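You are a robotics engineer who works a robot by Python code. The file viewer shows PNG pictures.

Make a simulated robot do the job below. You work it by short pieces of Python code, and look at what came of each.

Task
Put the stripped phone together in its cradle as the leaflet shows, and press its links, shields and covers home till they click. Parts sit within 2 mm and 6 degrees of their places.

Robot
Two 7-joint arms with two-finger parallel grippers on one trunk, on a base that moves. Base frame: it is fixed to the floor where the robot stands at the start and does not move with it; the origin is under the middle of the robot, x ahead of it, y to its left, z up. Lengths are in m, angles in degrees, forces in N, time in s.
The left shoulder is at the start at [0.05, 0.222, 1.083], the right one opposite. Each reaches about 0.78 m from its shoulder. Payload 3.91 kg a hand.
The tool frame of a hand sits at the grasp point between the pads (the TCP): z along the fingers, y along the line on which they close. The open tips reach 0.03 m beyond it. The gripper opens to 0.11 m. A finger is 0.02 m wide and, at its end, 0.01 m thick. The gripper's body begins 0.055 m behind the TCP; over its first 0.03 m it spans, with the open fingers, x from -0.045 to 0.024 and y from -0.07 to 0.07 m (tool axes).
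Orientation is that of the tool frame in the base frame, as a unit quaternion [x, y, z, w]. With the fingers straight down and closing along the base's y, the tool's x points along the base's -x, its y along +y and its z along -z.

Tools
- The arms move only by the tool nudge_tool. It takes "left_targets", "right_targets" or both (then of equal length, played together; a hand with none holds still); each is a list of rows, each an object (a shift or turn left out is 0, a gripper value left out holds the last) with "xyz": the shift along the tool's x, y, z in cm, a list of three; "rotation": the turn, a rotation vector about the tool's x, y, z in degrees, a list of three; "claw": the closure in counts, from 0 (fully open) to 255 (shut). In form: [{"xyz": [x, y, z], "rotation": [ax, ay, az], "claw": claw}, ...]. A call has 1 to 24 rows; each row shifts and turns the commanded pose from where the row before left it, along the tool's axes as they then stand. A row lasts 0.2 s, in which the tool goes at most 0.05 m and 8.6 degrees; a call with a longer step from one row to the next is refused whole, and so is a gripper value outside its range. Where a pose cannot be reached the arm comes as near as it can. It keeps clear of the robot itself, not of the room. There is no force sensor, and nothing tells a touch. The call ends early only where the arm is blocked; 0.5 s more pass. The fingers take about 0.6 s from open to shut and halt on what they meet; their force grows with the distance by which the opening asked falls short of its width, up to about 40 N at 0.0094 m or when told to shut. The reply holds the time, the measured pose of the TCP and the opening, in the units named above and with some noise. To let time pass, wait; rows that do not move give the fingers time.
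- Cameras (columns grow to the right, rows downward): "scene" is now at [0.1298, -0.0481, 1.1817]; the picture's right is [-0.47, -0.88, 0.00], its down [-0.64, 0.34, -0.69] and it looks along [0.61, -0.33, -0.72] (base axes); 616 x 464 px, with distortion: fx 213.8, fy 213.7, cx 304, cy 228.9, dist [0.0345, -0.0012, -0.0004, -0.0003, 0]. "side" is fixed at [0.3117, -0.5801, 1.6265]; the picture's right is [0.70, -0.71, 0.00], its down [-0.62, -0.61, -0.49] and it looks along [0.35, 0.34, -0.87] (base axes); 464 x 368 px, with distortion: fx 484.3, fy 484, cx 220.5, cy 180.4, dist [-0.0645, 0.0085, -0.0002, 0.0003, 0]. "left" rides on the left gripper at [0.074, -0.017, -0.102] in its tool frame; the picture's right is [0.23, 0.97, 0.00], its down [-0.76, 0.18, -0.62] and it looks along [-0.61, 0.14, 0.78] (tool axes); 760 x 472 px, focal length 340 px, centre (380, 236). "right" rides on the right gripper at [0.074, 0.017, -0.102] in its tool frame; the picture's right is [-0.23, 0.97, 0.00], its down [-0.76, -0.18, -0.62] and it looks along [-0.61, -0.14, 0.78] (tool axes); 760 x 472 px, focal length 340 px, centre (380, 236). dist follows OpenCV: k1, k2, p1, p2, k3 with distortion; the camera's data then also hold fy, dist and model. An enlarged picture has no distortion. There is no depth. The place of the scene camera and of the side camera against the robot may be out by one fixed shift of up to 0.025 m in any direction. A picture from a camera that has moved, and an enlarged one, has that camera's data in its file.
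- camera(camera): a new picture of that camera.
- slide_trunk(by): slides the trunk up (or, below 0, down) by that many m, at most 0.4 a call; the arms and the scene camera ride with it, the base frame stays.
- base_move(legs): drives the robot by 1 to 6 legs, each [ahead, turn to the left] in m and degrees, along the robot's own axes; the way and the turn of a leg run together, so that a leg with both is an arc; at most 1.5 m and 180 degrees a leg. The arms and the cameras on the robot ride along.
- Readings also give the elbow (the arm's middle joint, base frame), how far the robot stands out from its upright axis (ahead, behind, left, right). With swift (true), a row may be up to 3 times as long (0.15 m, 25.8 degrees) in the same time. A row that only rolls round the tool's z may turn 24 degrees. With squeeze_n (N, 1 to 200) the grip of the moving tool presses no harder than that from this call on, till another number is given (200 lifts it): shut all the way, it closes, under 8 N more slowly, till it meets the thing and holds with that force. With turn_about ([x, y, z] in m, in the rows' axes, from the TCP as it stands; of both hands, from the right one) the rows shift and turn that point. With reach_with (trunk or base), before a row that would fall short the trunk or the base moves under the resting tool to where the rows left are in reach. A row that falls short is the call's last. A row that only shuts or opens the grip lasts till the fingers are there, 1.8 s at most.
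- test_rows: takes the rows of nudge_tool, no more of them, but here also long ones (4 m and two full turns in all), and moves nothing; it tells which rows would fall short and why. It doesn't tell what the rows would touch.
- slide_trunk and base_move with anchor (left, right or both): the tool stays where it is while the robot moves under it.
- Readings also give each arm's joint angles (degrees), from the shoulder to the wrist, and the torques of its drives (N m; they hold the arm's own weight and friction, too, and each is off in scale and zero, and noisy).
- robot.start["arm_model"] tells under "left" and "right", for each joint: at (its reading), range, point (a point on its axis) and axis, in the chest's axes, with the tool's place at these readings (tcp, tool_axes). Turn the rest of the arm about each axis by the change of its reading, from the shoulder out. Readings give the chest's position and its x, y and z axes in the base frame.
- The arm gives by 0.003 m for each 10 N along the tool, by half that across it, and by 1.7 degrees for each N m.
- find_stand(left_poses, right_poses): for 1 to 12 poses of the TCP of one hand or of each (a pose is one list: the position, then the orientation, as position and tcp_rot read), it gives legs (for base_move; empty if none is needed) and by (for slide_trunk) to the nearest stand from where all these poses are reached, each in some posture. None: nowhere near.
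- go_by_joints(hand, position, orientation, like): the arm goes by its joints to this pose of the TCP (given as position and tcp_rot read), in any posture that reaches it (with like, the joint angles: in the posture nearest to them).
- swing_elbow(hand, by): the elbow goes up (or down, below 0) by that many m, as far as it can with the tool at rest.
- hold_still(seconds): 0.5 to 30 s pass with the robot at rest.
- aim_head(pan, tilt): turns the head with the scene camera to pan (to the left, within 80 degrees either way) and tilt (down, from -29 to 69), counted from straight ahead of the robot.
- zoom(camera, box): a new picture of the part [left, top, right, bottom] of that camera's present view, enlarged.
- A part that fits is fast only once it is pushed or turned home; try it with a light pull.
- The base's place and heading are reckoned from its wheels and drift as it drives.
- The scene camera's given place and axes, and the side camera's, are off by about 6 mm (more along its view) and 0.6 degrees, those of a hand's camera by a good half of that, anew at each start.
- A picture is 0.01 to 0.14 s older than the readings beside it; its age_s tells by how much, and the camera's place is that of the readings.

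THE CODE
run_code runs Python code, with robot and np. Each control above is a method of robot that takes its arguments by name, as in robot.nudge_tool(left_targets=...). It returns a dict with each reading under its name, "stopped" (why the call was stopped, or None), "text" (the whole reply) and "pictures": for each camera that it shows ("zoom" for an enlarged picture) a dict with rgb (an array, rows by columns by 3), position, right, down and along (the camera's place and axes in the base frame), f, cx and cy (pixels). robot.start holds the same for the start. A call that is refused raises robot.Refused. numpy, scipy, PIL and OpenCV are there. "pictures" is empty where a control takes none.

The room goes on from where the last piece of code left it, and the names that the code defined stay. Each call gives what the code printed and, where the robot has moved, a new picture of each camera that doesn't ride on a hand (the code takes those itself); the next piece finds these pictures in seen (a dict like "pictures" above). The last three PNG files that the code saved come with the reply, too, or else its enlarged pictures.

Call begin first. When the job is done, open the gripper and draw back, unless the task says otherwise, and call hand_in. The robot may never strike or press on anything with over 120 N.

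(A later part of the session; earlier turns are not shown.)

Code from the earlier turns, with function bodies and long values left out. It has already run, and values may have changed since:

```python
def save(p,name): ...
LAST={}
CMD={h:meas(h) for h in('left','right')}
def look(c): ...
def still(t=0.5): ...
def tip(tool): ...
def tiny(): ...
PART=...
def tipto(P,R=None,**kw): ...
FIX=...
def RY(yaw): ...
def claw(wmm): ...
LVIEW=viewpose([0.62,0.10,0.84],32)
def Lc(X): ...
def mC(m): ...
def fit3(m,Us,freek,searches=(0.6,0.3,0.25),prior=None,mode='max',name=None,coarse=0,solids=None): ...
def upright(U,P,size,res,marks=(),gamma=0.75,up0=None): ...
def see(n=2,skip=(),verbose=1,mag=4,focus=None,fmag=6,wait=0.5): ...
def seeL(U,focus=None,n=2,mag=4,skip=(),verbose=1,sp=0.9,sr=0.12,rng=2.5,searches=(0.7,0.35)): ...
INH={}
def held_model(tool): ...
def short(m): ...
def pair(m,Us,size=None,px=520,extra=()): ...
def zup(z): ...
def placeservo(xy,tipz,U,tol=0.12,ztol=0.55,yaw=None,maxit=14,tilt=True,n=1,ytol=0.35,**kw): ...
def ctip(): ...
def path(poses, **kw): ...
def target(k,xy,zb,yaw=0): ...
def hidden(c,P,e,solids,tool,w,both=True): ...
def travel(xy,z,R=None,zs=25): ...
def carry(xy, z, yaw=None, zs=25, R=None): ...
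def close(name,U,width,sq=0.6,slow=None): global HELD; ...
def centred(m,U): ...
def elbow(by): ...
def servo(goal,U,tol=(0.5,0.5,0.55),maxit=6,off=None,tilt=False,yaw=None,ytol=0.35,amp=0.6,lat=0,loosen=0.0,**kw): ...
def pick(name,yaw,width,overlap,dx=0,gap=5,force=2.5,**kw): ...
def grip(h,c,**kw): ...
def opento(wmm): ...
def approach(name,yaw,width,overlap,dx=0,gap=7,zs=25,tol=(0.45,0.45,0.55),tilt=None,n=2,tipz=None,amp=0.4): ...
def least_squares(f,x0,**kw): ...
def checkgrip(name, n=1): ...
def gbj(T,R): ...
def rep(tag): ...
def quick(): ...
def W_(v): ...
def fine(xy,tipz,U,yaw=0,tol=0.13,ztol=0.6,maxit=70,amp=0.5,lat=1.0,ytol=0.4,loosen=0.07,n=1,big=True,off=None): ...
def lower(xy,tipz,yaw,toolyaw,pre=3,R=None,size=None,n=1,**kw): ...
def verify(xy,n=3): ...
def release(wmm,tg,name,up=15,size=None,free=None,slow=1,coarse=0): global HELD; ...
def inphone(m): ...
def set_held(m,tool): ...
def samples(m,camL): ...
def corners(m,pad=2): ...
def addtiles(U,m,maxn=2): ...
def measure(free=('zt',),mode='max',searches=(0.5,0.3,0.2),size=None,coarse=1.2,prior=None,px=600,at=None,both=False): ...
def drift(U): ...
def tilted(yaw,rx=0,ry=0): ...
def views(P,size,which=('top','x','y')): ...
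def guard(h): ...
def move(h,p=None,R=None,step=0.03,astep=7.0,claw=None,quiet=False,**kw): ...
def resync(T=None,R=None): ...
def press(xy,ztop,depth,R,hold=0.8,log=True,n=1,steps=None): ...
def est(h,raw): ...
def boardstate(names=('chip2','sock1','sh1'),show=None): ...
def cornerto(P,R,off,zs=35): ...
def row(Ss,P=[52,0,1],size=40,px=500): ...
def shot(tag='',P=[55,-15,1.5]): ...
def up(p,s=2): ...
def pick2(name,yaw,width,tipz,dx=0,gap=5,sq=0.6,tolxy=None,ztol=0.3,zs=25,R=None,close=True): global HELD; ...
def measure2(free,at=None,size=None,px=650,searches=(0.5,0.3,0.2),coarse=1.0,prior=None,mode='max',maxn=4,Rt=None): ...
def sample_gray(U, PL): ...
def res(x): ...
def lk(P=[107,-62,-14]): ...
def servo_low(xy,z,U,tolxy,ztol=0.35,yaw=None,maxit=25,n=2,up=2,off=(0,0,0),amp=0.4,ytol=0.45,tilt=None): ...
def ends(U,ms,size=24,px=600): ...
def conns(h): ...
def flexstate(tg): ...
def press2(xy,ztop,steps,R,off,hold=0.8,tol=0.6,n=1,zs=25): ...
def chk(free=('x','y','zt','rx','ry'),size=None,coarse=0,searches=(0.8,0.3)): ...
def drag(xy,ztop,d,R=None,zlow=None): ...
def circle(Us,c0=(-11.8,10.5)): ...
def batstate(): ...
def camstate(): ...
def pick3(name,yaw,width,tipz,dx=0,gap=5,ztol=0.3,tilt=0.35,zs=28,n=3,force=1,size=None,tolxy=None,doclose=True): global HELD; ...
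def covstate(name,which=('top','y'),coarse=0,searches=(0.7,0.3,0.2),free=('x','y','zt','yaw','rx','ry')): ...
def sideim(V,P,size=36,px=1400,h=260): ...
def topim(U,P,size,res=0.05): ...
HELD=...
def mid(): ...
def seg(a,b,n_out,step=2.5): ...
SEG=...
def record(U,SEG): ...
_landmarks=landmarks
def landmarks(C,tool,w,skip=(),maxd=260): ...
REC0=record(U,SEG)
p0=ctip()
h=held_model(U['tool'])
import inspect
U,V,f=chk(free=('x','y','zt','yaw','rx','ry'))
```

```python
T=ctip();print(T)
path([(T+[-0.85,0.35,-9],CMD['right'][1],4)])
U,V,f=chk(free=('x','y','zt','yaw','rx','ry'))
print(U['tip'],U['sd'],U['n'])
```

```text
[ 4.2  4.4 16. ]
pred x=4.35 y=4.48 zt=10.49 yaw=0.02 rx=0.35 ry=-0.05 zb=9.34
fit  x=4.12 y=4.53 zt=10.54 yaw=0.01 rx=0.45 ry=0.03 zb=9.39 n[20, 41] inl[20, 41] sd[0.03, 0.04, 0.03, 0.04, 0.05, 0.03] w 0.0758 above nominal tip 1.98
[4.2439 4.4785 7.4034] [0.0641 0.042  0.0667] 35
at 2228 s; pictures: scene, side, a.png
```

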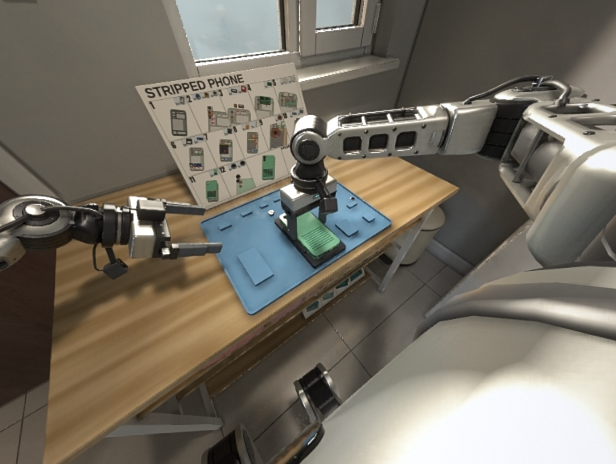

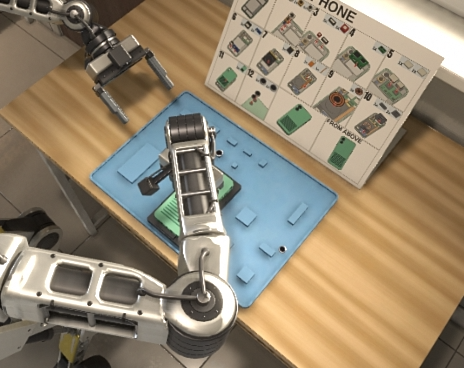

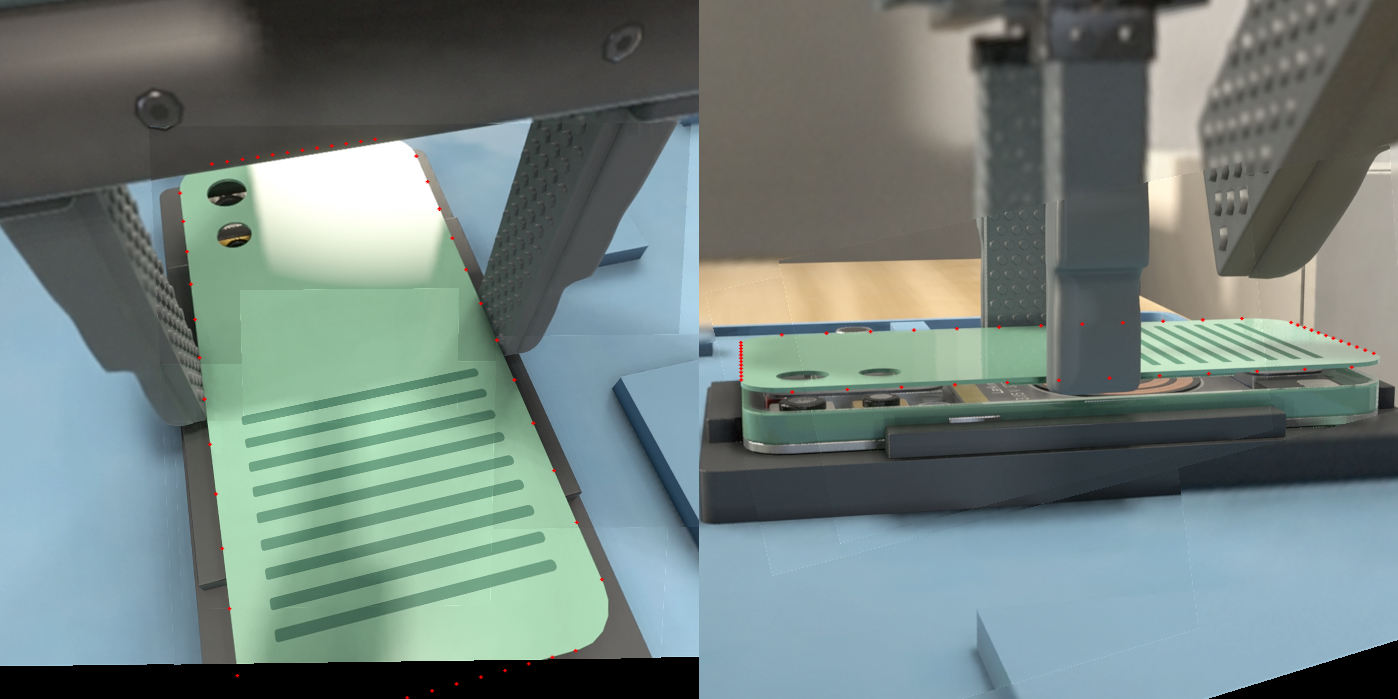

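```python
T=ctip()
path([(T+[0,0,-3],CMD['right'][1],3)])
U,V,f=chk(free=('x','y','zt','yaw','rx','ry'))
print(U['tip'],U['sd'],U['n'])
```

```text
pred x=4.31 y=4.54 zt=7.64 yaw=-0.05 rx=0.35 ry=-0.01 zb=6.48
fit  x=4.20 y=4.52 zt=7.49 yaw=-0.07 rx=0.49 ry=0.04 zb=6.34 n[19, 42] inl[15, 42] sd[0.03, 0.04, 0.03, 0.05, 0.05, 0.03] w 0.0758 above nominal tip 1.79
[4.2014 4.533  4.5452] [0.0337 0.0295 0.0659] 36
at 2230 s; pictures: scene, side, a.png
```

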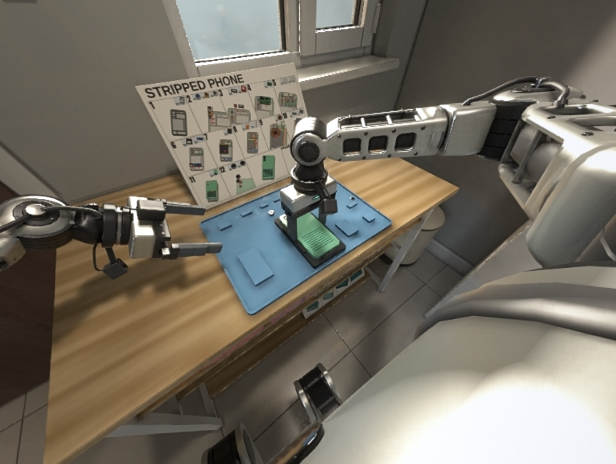

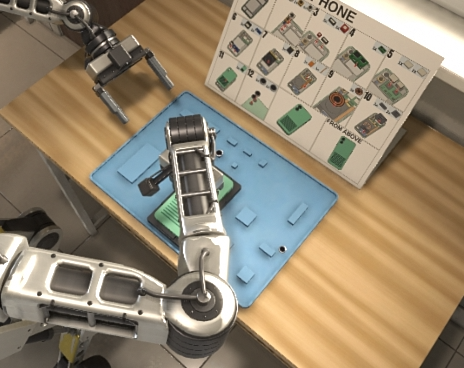

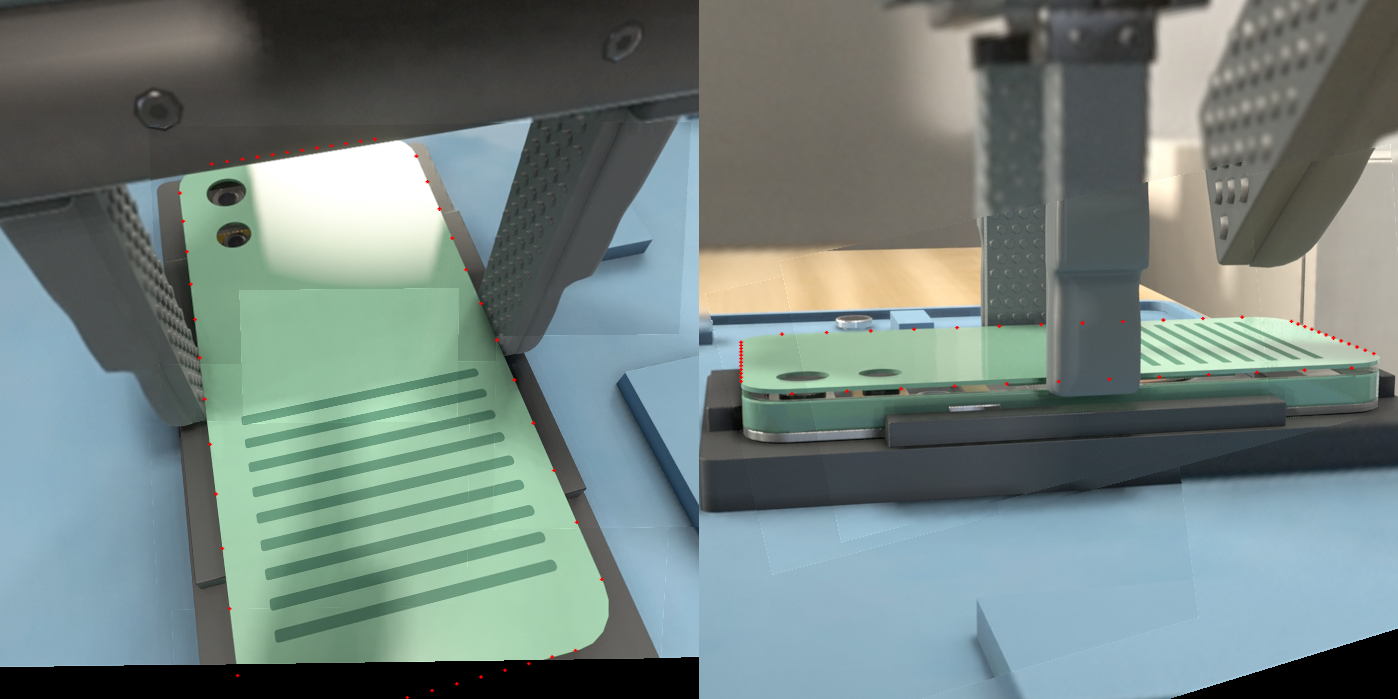

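```python
grip('right',claw(81),squeeze_n=1);still(0.5);print(LAST['right_width'])
path([(ctip()+[0,0,4],CMD['right'][1],3),(ctip()+[0,0,10],CMD['right'][1],2)])
HELD=None
PART['back']=dict(PART['back'],x=4.2,y=4.45,zt=6.03,yaw=0)
U=see(n=5,verbose=1);addtiles(U,PART['back'],maxn=4);V=seeL(U,n=1,focus=mC(PART['back']),verbose=0);addtiles(V,PART['back'])
f=fit3(PART['back'],[U,V],['x','y','zt','yaw','rx','ry'],name='back',searches=(0.8,0.3));print(short(f))
save(pair(f,[U,V],px=700),'a.png')
```

```text
0.0811
right loc n 54 inl 0.98 corr [ 0.11 -0.07  0.33 -0.01 -0.04 -0.07] sd [0.03 0.03 0.05] 
 tip [ 4.12  4.5  14.35] cmd [ 3.35  4.75 14.  ] yaw 0.05 tilt [ 0.01 -0.03] w 0.0811
x=4.17 y=4.53 zt=6.01 yaw=-0.08 rx=0.10 ry=0.08 zb=4.85 n[23, 45] inl[21, 45] sd[0.04, 0.03, 0.02, 0.04, 0.04, 0.03]
at 2233 s; pictures: scene, side, a.png
```

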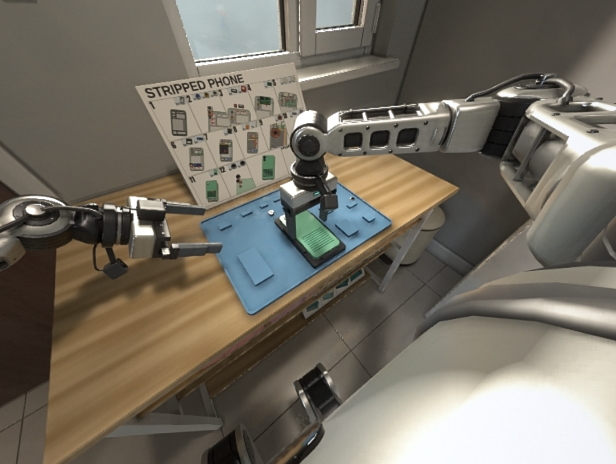

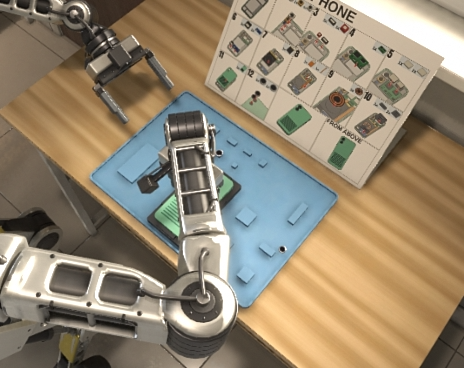

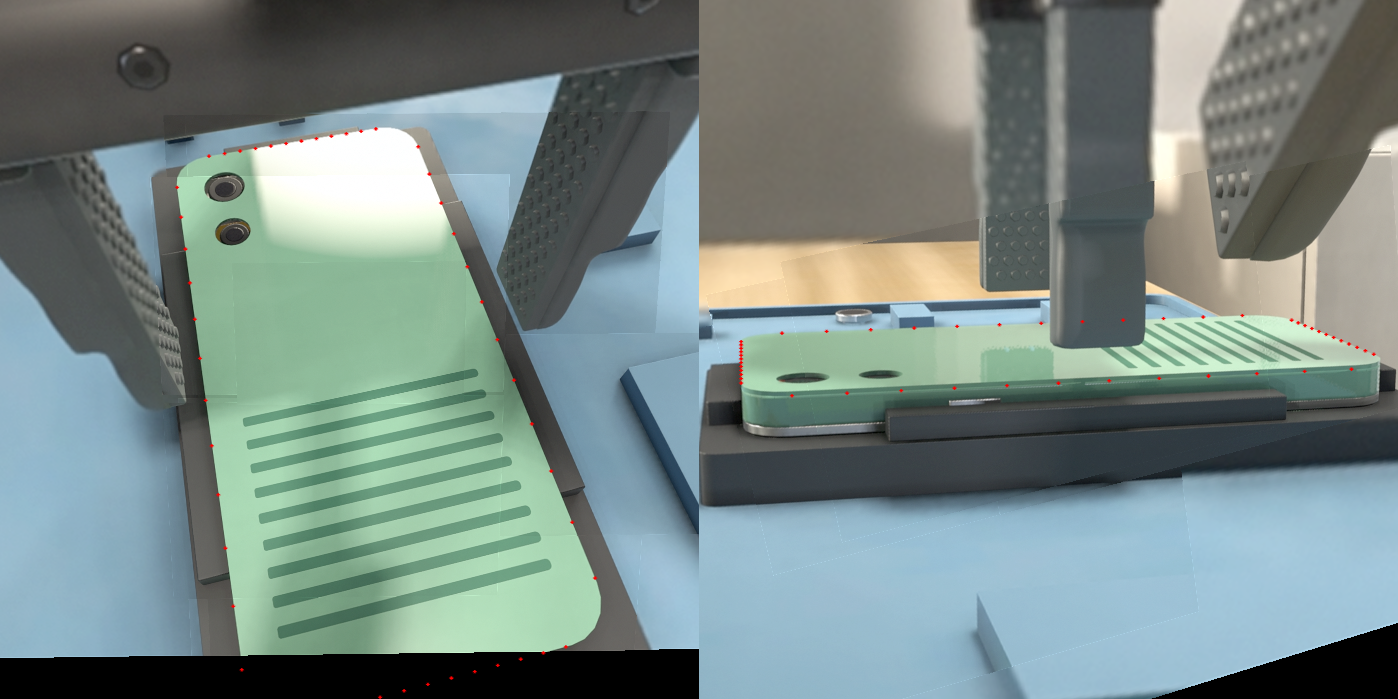

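```python
from PIL import Image
z1=robot.zoom(camera='side',box=[205,55,275,120])['pictures']['zoom']['rgb']
z2=robot.zoom(camera='side',box=[265,90,375,180])['pictures']['zoom']['rgb']
z3=robot.zoom(camera='scene',box=[190,160,262,212])['pictures']['zoom']['rgb']
Image.fromarray(z1).save('a.png');Image.fromarray(z2).save('b.png');Image.fromarray(z3).save('c.png')
print(z1.shape,z2.shape,z3.shape)
print(list(FIX.keys()))
print({k:(round(float(v['x']),1),round(float(v['y']),1),round(float(v['zt']),1)) for k,v in PART.items()})
```

```text
(374, 464, 3) (374, 464, 3) (462, 616, 3)
['wallo', 'walli', 'crR', 'crT']
{'cam1': (68.2, 28.2, 2.6), 'gold': (50.2, 28.3, 2.4), 'red': (72.1, 9.4, 2.2), 'ear': (71.9, -9.4, 2.2), 'spk': (-56.8, 28.3, 2.2), 'sh1': (54.2, 5.6, 2.5), 'main': (49.3, -5.3, 0.1), 'sub': (-56.8, -5.5, 0.1), 'cov2': (-56.7, -5.7, 4.3), 'cov1': (55.0, -5.8, 4.3), 'bat': (-5.6, 10.7, 2.2), 'back': (4.2, 4.5, 6.0), 'flex': (-6.4, -23.9, 2.6), 'blue': (37.2, 28.5, 1.9), 'ringA': (121.9, 42.4, -6.6), 'ringB': (40.1, -184.6, -14.0), 'coil': (-11.7, 10.7, 3.1), 'chip1': (54.0, 5.2, 1.3), 'chip2': (55.3, -15.3, 1.3), 'sock1': (39.3, 0.6, 1.1), 'sock2': (39.3, -23.8, 1.0), 'sh2': (55.3, -15.4, 2.5), 'sock3': (-51.9, -24.1, 1.1), 'port': (-62.8, 4.5, 2.8), 'link': (33.7, 0.4, 3.2)}
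at 2233 s; pictures: a.png, b.png, c.png
```

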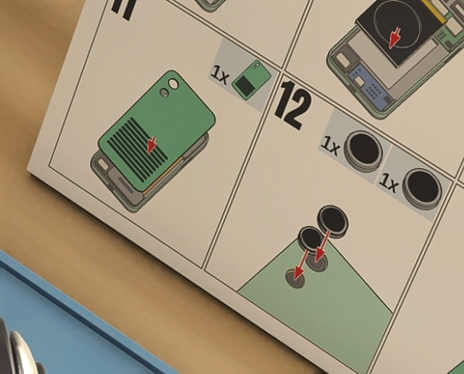

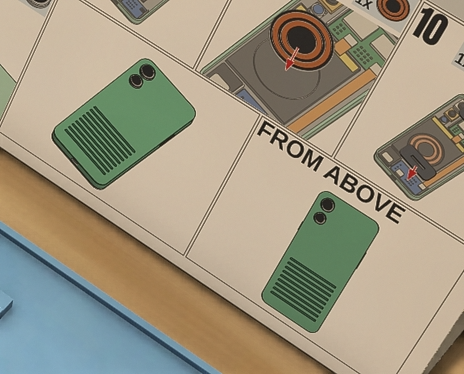

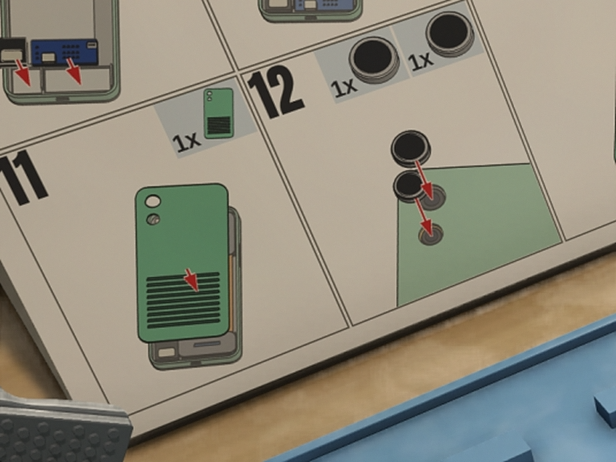

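```python
PART['back'].update(x=4.17,y=4.53,zt=6.01,yaw=-0.05,rx=0,ry=0)
zup(25)
U=press2([4.2,4.4],6.01,[0,1,2,3.5,5,6.5],RY(0),[0,0,-0.55],n=4)
U=see(n=5,verbose=1);addtiles(U,PART['back'],maxn=4);V=seeL(U,n=1,focus=mC(PART['back']),verbose=0);addtiles(V,PART['back'])
f=fit3(PART['back'],[U,V],['x','y','zt','yaw','rx','ry'],name='back',searches=(0.8,0.3));print(short(f))
save(pair(f,[U,V],px=700),'a.png')
```

```text
servo 2 ok err [-0.28  0.53  0.3 ] yawerr 0.00 tip [4.48 3.87 6.76] tilt [ 0.  -0.1] n 38 inl 1.00 sd [0.03 0.03 0.07] 
  over 0.0 contact pt [4.43 3.9  6.26] F~0.8 dtq [ 0. -0. -0.  0.] inl 1.00
  over 1.0 contact pt [5.89 3.96 6.14] F~3.7 dtq [-0.7 -0.2 -0.7 -0.1] inl 0.98
  over 2.0 contact pt [5.86 3.83 6.15] F~7.1 dtq [-1.5 -0.4 -1.4 -0.2] inl 0.95
  over 3.5 contact pt [4.44 3.84 6.09] F~11.9 dtq [-2.6 -0.6 -2.1  0.3] inl 1.00
  over 5.0 contact pt [4.43 3.87 6.01] F~16.7 dtq [-3.9 -1.1 -3.  -0. ] inl 1.00
  over 6.5 contact pt [4.44 3.88 5.98] F~21.5 dtq [-4.6 -1.  -3.4 -0.1] inl 1.00
right loc n 50 inl 0.96 corr [ 0.31 -0.24 -0.07  0.01 -0.07 -0.03] sd [0.03 0.04 0.05] 
 tip [ 4.83  4.38 17.6 ] cmd [ 3.39  4.98 17.16] yaw 0.01 tilt [ 0.08 -0.04] w 0.0004
x=4.12 y=4.43 zt=6.02 yaw=-0.17 rx=0.04 ry=0.09 zb=4.86 n[20, 48] inl[17, 48] sd[0.04, 0.03, 0.02, 0.04, 0.04, 0.03]
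at 2252 s; pictures: scene, side, a.png
```

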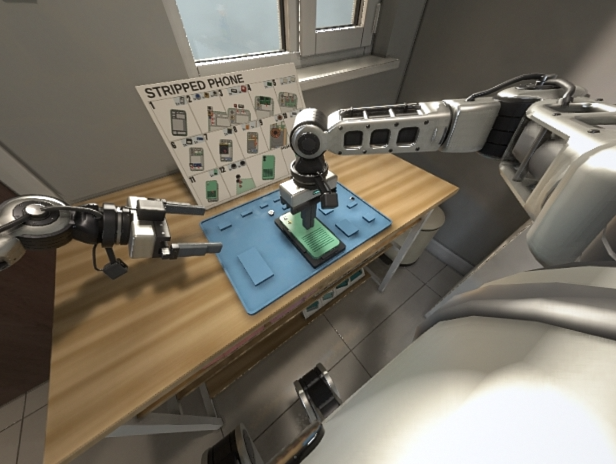

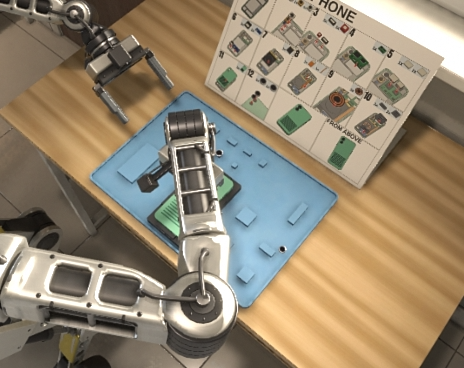

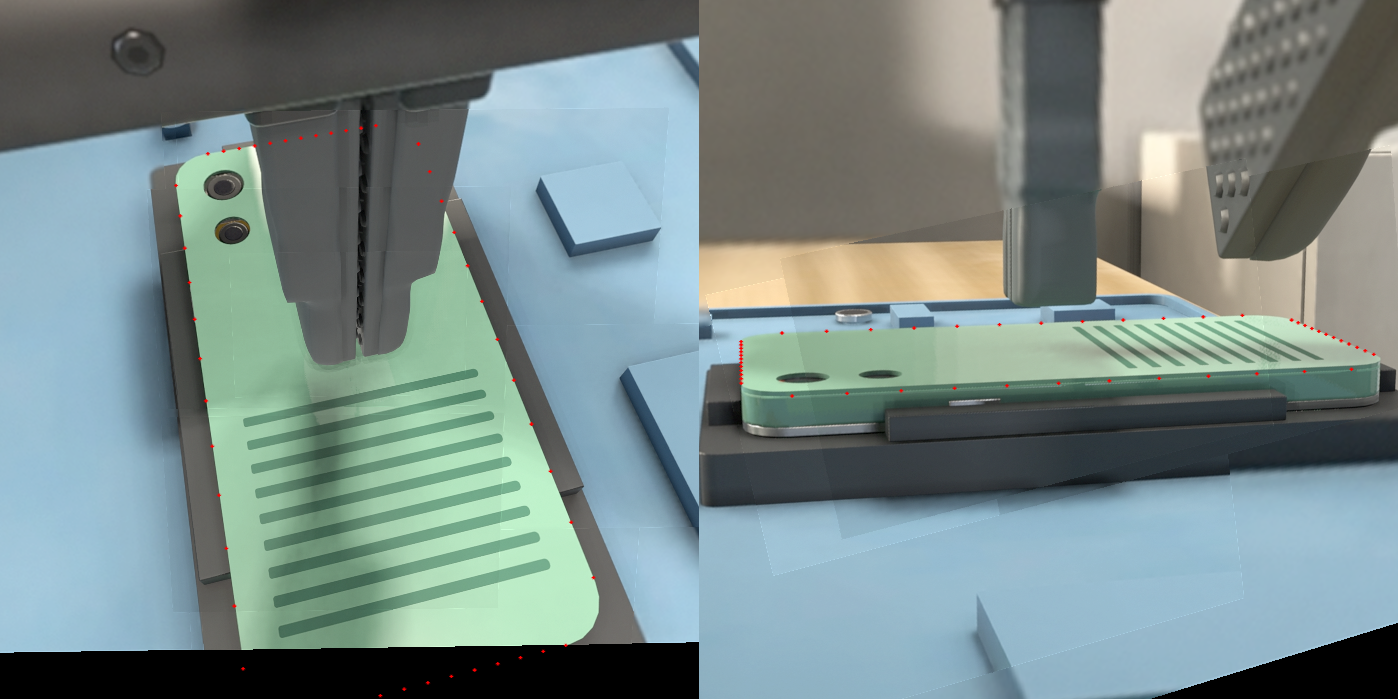

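```python
def backstate():
    U=see(n=5,verbose=0);addtiles(U,PART['back'],maxn=4);V=seeL(U,n=1,focus=mC(PART['back']),verbose=0);addtiles(V,PART['back'])
    f=fit3(PART['back'],[U,V],['x','y','zt','yaw','rx','ry'],name='back',searches=(0.8,0.3));print(short(f));return U,V,f
U0,V0,f0=U,V,f
travel([4.2,4.4],12,RY(0));U=see(n=4,verbose=0)
U=servo([4.2,4.4,7.0],U,tol=(1,1,0.5),n=4,maxit=4)
for i in range(5):
    z0=U['tip'][2];tq=np.array(LAST['right_joint torques']);path([(ctip()+[0,0,-1],CMD['right'][1],1)]);U=see(n=4,verbose=0);print('  ',U['tip'].round(2),(np.array(LAST['right_joint torques'])-tq).round(1)[:4])
    if U['tip'][2]<5.75 and abs(U['tip'][2]-z0)<0.5: break
p0=U['tip'].copy()
path([(ctip()+[-3,0,0],CMD['right'][1],2)]);U=see(n=4,verbose=0);print('  moved',(U['tip']-p0).round(2))
path([(ctip()+[0,0,3],CMD['right'][1],3),(ctip()+[3,0,12],CMD['right'][1],2)])
U,V,f=backstate()
save(pair(f,[U,V],px=700),'a.png')
```

```text
servo 1 ok err [ 0.53  0.49 -0.45] yawerr 0.00 tip [3.67 3.91 7.45] tilt [ 0.  -0.1] n 50 inl 0.98 sd [0.03 0.03 0.05] 
   [3.66 3.84 6.44] [-0.1 -0.8  0.  -0. ]
   [3.69 3.92 6.47] [ 0.1  0.4 -0.1  0.1]
   [3.66 3.86 5.64] [-0.4 -0.3 -0.4 -0.1]
   [3.67 3.87 5.62] [-0.5  0.2 -0.3 -0. ]
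  moved [-0.57  0.19 -0.01]
x=4.06 y=4.43 zt=6.01 yaw=-0.17 rx=0.04 ry=0.08 zb=4.85 n[20, 48] inl[18, 47] sd[0.04, 0.03, 0.02, 0.05, 0.04, 0.03]
at 2262 s; pictures: scene, side, a.png
```

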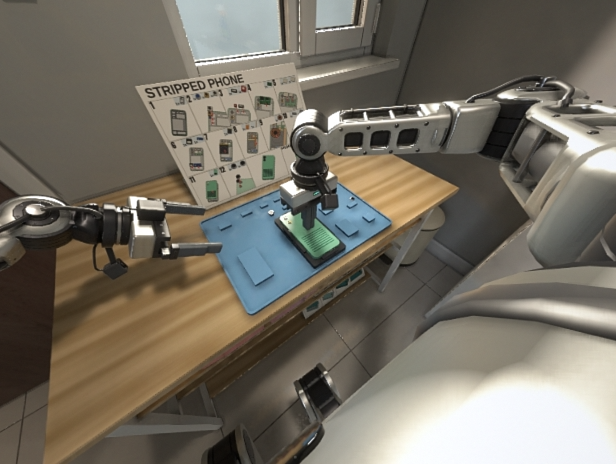

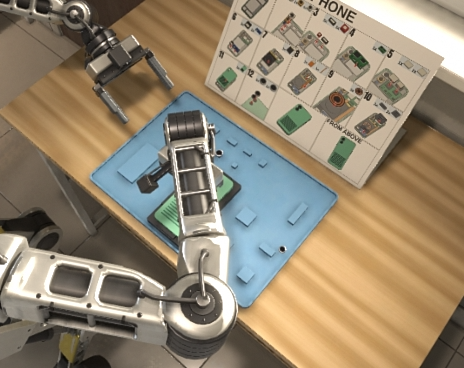

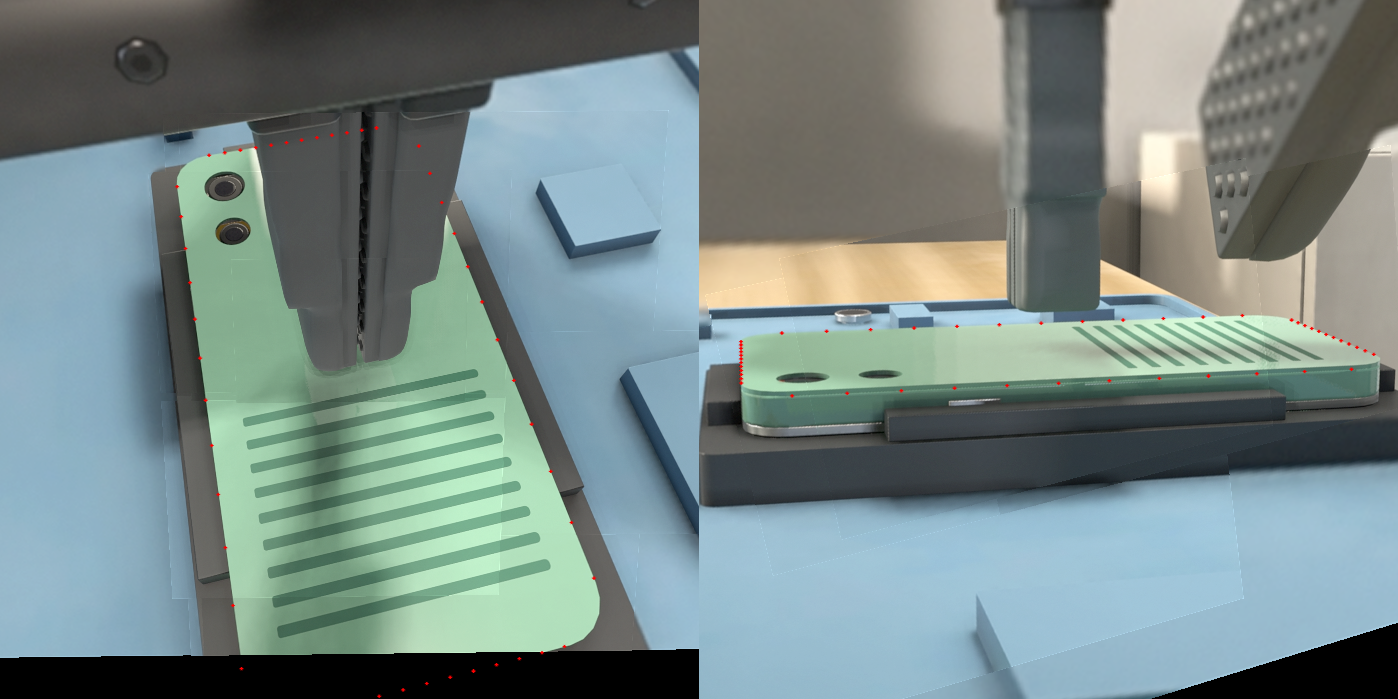

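```python
REC=None
for xy in [(58,4),(62,-18),(40,26),(4,28),(-55,26),(-58,4),(-55,-18),(4,-19),(62,24)]:
    travel(xy,10,RY(0),zs=16);still(0.5)
    tq0=np.array(LAST['right_joint torques'])
    T=np.array([*xy,10.]);R=CMD['right'][1]
    path([(T+[0,0,-4],R,2),(T+[0,0,-11],R,5)]);still(0.8)
    print(xy,'dtq',(np.array(LAST['right_joint torques'])-tq0).round(1)[:4],'tip',Lc(tip(look('right')['tool'])).round(1))
    path([(T+[0,0,-3],R,4),(T+[0,0,6],R,2)])
travel([4.2,4.4],17,RY(0),zs=17)
REC=REC0;U,V,f=backstate();REC=None
U2=see(n=5)
save(pair(f,[U,V],px=700),'a.png')
```

```text
(58, 4) dtq [-4.4 -0.1 -3.5 -0.8] tip [59.3  3.5  4.8]
(62, -18) dtq [-4.4 -1.8 -2.8 -0.5] tip [ 62.4 -18.5   5.8]
(40, 26) dtq [-5.  -1.5 -3.5 -0.8] tip [41.5 25.8  5.2]
(4, 28) dtq [-3.8 -2.  -2.8 -0.8] tip [ 4.  26.3  4.6]
(-55, 26) dtq [-4.   0.1 -3.5 -1.1] tip [-53.8  25.4   5.4]
(-58, 4) dtq [-3.6 -1.1 -2.8 -1.3] tip [-58.4   2.8   5.3]
(-55, -18) dtq [-3.9 -0.6 -3.3 -1.1] tip [-54.2 -19.1   4.8]
(4, -19) dtq [-4.1 -0.6 -3.3 -0.9] tip [  6.  -18.9   5.4]
(62, 24) dtq [-3.9 -1.4 -2.8 -0.9] tip [62.  22.8  5.1]
x=4.14 y=4.44 zt=6.03 yaw=-0.17 rx=0.03 ry=0.11 zb=4.87 n[20, 48] inl[17, 48] sd[0.04, 0.03, 0.03, 0.04, 0.04, 0.03]
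right loc n 28 inl 1.00 corr [ 0.49 -0.15  0.17 -0.02 -0.05  0.01] sd [0.22 0.09 0.22] 
 tip [ 5.45  4.46 17.1 ] cmd [ 4.2  4.4 17. ] yaw 0.03 tilt [ 0.04 -0.02] w 0.0002
at 2317 s; pictures: scene, side, a.png
```

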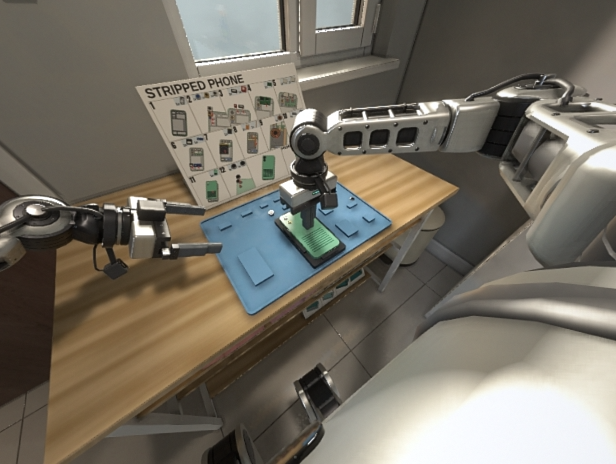

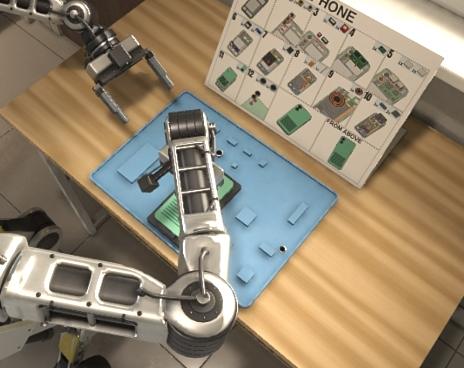

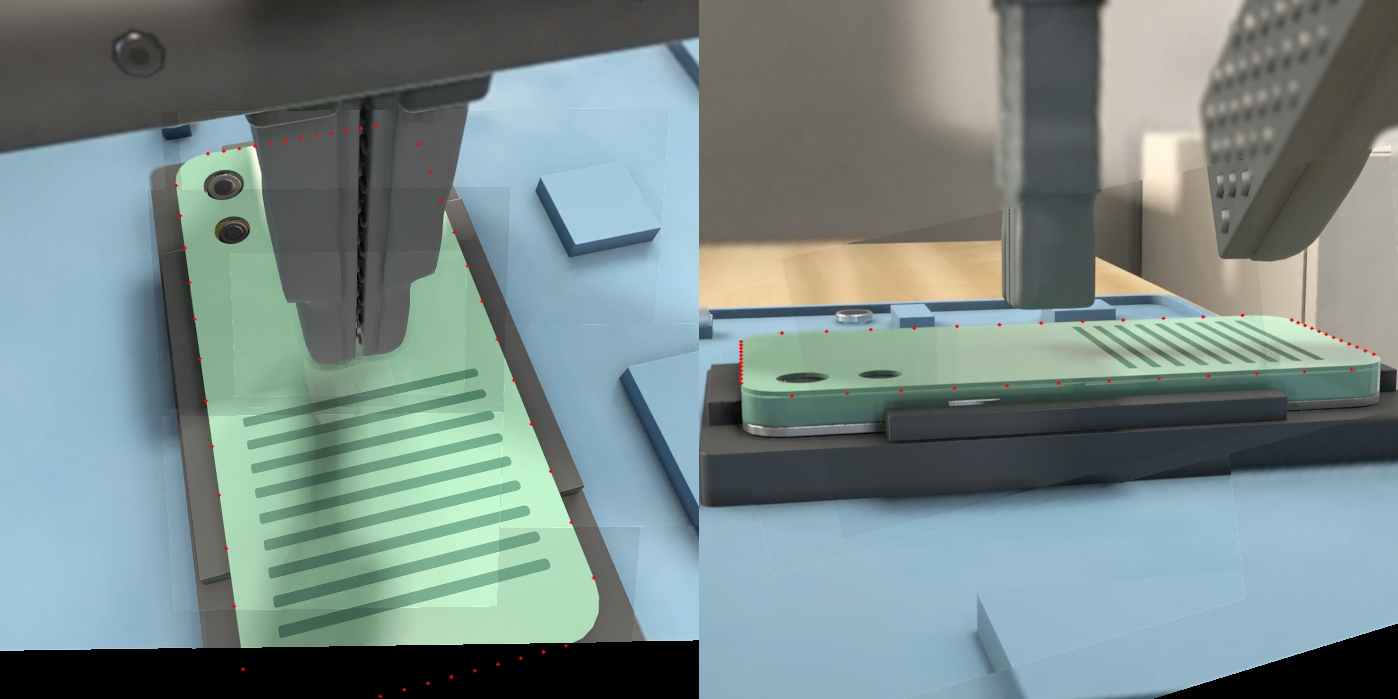

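```python
REC=REC0
R=CMD['right'][1];T=np.array([4.2,4.4,17.])
path([(T+[0,0,-10],R,3),(T+[0,0,-12.6],R,3)]);U=see(n=4,verbose=0);p0=U['tip'];print(p0)
path([(T+[0,-10,-12.6],R,5)]);U=see(n=4,verbose=0);print('moved',U['tip']-p0)
path([(T+[0,-10,-8],R,3),(T,R,3)])
U,V,f=backstate();REC=None
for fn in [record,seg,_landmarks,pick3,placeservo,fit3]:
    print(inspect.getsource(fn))
print(SEG, REC0[0], FIX)
tiny()
```

```text
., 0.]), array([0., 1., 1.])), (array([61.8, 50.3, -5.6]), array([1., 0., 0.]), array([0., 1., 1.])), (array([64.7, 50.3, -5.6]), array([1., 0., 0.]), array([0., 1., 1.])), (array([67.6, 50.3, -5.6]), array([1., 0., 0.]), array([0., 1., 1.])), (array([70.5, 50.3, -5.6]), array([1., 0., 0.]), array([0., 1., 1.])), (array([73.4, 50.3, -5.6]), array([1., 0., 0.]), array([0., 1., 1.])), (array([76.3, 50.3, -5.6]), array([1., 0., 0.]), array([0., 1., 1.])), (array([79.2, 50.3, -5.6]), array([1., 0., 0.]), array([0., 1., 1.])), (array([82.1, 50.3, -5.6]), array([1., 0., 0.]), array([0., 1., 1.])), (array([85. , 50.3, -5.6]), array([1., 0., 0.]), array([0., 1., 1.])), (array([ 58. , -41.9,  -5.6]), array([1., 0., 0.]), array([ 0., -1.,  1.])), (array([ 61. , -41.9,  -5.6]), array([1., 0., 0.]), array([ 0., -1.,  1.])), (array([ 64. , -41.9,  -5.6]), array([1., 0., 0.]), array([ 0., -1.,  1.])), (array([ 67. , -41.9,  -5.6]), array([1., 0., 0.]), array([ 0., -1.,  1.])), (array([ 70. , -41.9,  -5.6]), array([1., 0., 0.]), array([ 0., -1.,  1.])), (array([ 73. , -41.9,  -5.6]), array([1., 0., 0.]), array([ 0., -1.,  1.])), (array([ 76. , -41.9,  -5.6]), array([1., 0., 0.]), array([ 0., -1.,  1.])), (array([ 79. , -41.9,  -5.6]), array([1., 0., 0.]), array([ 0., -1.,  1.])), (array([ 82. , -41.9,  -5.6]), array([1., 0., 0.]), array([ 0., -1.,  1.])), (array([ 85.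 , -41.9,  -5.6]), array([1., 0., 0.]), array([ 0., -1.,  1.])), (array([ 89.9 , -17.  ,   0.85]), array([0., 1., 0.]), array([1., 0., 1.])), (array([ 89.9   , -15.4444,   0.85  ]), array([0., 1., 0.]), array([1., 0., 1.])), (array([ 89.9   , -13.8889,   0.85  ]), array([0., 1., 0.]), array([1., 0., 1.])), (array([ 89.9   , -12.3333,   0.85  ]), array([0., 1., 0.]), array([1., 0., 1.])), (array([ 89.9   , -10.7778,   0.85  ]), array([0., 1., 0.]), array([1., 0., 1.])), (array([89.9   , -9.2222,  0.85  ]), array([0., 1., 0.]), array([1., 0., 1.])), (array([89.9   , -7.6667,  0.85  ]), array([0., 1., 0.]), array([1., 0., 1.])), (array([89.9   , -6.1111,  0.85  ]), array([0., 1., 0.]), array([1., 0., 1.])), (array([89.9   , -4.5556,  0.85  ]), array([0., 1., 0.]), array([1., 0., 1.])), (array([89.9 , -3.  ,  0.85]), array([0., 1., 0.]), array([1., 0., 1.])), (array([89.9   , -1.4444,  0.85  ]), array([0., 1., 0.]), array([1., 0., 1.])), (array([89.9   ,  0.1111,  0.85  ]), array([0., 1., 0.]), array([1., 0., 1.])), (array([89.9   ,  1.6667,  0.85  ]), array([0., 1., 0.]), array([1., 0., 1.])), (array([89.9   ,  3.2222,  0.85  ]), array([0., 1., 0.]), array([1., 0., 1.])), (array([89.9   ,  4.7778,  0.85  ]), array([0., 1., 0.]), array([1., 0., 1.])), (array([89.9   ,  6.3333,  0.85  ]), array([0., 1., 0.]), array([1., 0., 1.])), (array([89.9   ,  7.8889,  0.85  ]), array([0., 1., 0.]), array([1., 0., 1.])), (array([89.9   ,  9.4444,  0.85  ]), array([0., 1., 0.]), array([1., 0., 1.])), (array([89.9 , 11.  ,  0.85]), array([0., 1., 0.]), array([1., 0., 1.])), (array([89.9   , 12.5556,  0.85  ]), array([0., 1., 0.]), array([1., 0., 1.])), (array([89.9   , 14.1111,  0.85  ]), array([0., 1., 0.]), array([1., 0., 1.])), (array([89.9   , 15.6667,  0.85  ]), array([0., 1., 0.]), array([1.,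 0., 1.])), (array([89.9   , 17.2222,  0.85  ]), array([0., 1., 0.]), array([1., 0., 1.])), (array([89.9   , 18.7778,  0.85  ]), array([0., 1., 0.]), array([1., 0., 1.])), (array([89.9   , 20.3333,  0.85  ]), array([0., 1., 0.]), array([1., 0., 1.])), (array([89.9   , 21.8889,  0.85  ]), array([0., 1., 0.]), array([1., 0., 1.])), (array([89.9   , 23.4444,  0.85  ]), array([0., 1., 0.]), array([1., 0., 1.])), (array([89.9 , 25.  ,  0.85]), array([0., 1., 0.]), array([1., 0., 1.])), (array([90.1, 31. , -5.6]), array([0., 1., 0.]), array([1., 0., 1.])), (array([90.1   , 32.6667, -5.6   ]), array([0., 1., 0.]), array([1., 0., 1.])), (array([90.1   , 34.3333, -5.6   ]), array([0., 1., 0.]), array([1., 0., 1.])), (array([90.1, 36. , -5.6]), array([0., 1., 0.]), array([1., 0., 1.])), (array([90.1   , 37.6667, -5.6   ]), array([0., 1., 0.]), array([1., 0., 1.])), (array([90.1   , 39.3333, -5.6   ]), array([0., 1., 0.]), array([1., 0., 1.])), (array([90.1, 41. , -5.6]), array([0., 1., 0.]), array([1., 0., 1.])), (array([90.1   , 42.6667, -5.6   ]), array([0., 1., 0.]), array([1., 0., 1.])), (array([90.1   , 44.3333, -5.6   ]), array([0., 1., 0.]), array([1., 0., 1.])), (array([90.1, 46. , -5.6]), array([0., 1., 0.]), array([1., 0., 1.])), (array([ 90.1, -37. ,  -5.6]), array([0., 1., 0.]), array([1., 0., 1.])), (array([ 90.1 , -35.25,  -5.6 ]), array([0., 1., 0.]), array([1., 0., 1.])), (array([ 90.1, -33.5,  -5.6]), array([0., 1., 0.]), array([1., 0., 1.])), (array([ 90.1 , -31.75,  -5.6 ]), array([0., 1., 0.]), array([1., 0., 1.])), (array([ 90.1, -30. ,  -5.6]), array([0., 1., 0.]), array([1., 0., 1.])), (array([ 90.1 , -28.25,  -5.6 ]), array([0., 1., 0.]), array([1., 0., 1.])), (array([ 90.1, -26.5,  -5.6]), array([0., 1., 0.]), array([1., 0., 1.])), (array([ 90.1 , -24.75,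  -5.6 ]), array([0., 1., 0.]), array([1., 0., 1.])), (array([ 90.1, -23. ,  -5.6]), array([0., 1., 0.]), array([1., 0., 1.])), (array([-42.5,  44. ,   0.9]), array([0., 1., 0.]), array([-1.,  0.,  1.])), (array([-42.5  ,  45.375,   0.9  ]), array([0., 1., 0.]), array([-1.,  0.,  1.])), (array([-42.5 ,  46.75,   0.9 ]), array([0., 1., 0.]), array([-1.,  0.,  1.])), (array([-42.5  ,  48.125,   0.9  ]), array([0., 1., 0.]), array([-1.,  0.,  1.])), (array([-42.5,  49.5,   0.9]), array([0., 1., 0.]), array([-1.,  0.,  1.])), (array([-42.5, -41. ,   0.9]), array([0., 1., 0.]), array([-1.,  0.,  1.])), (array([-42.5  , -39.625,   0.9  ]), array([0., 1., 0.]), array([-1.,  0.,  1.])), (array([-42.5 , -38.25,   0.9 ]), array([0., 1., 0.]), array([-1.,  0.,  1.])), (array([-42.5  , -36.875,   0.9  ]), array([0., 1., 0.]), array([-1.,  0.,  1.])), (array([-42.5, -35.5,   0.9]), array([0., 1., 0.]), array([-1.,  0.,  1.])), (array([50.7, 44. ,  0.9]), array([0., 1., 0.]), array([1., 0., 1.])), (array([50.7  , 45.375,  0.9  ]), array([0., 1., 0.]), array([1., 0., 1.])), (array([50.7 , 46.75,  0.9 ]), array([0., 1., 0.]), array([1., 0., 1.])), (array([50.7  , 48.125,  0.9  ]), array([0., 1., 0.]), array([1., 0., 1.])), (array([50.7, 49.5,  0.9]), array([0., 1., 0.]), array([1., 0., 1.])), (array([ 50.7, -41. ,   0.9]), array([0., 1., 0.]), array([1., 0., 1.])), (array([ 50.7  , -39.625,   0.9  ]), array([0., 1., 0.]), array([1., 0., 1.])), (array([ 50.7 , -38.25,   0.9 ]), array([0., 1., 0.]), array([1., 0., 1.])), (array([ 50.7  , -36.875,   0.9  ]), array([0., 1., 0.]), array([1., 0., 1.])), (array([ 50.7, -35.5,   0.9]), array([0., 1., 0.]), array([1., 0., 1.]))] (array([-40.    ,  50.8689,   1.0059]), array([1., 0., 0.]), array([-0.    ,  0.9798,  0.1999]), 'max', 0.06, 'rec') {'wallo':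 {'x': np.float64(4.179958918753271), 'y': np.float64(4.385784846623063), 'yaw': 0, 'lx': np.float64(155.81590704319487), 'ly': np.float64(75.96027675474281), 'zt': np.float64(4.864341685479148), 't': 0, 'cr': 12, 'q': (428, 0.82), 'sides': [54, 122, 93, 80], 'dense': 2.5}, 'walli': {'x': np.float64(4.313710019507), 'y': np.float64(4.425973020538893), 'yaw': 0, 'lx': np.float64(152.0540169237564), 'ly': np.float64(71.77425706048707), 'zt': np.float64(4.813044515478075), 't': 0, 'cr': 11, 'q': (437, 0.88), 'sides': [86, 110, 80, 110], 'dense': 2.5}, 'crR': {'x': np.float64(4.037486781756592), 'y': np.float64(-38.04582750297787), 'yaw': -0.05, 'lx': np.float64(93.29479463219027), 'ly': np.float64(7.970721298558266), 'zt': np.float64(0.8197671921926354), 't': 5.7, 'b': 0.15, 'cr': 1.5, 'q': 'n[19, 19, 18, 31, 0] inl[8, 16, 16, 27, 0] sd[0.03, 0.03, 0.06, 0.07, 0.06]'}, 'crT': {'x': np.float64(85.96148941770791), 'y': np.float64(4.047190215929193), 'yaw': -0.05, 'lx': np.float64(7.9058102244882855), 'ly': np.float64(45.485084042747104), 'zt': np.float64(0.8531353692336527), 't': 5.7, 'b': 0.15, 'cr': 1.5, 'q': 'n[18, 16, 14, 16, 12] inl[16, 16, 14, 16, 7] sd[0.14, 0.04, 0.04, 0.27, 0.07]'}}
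at 2323 s; pictures: scene, side, t.png
```

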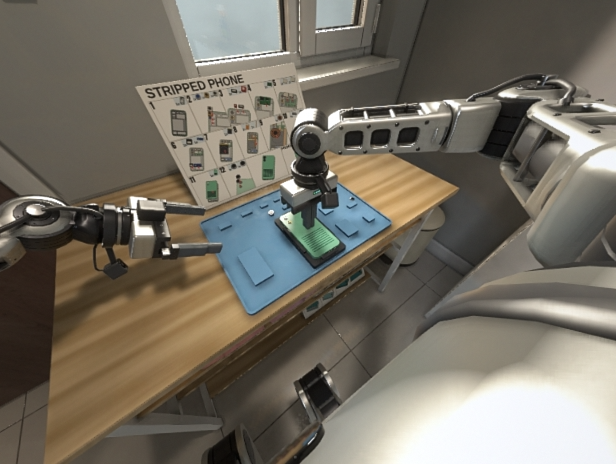

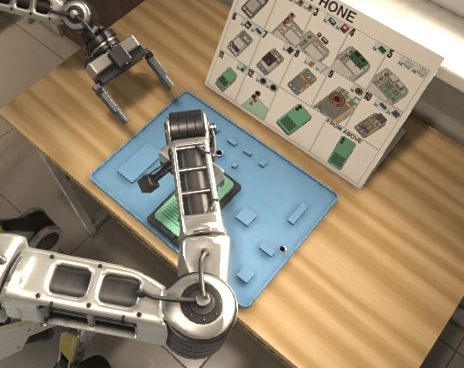

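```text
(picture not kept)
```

```python
print(p0,short(f))
tiny()
```

```text
[4.5831 3.3548 5.6487] x=4.16 y=4.20 zt=5.98 yaw=-0.12 rx=0.02 ry=0.08 zb=4.82 n[19, 48] inl[19, 48] sd[0.04, 0.03, 0.03, 0.05, 0.04, 0.03]
at 2323 s; pictures: t.png
```

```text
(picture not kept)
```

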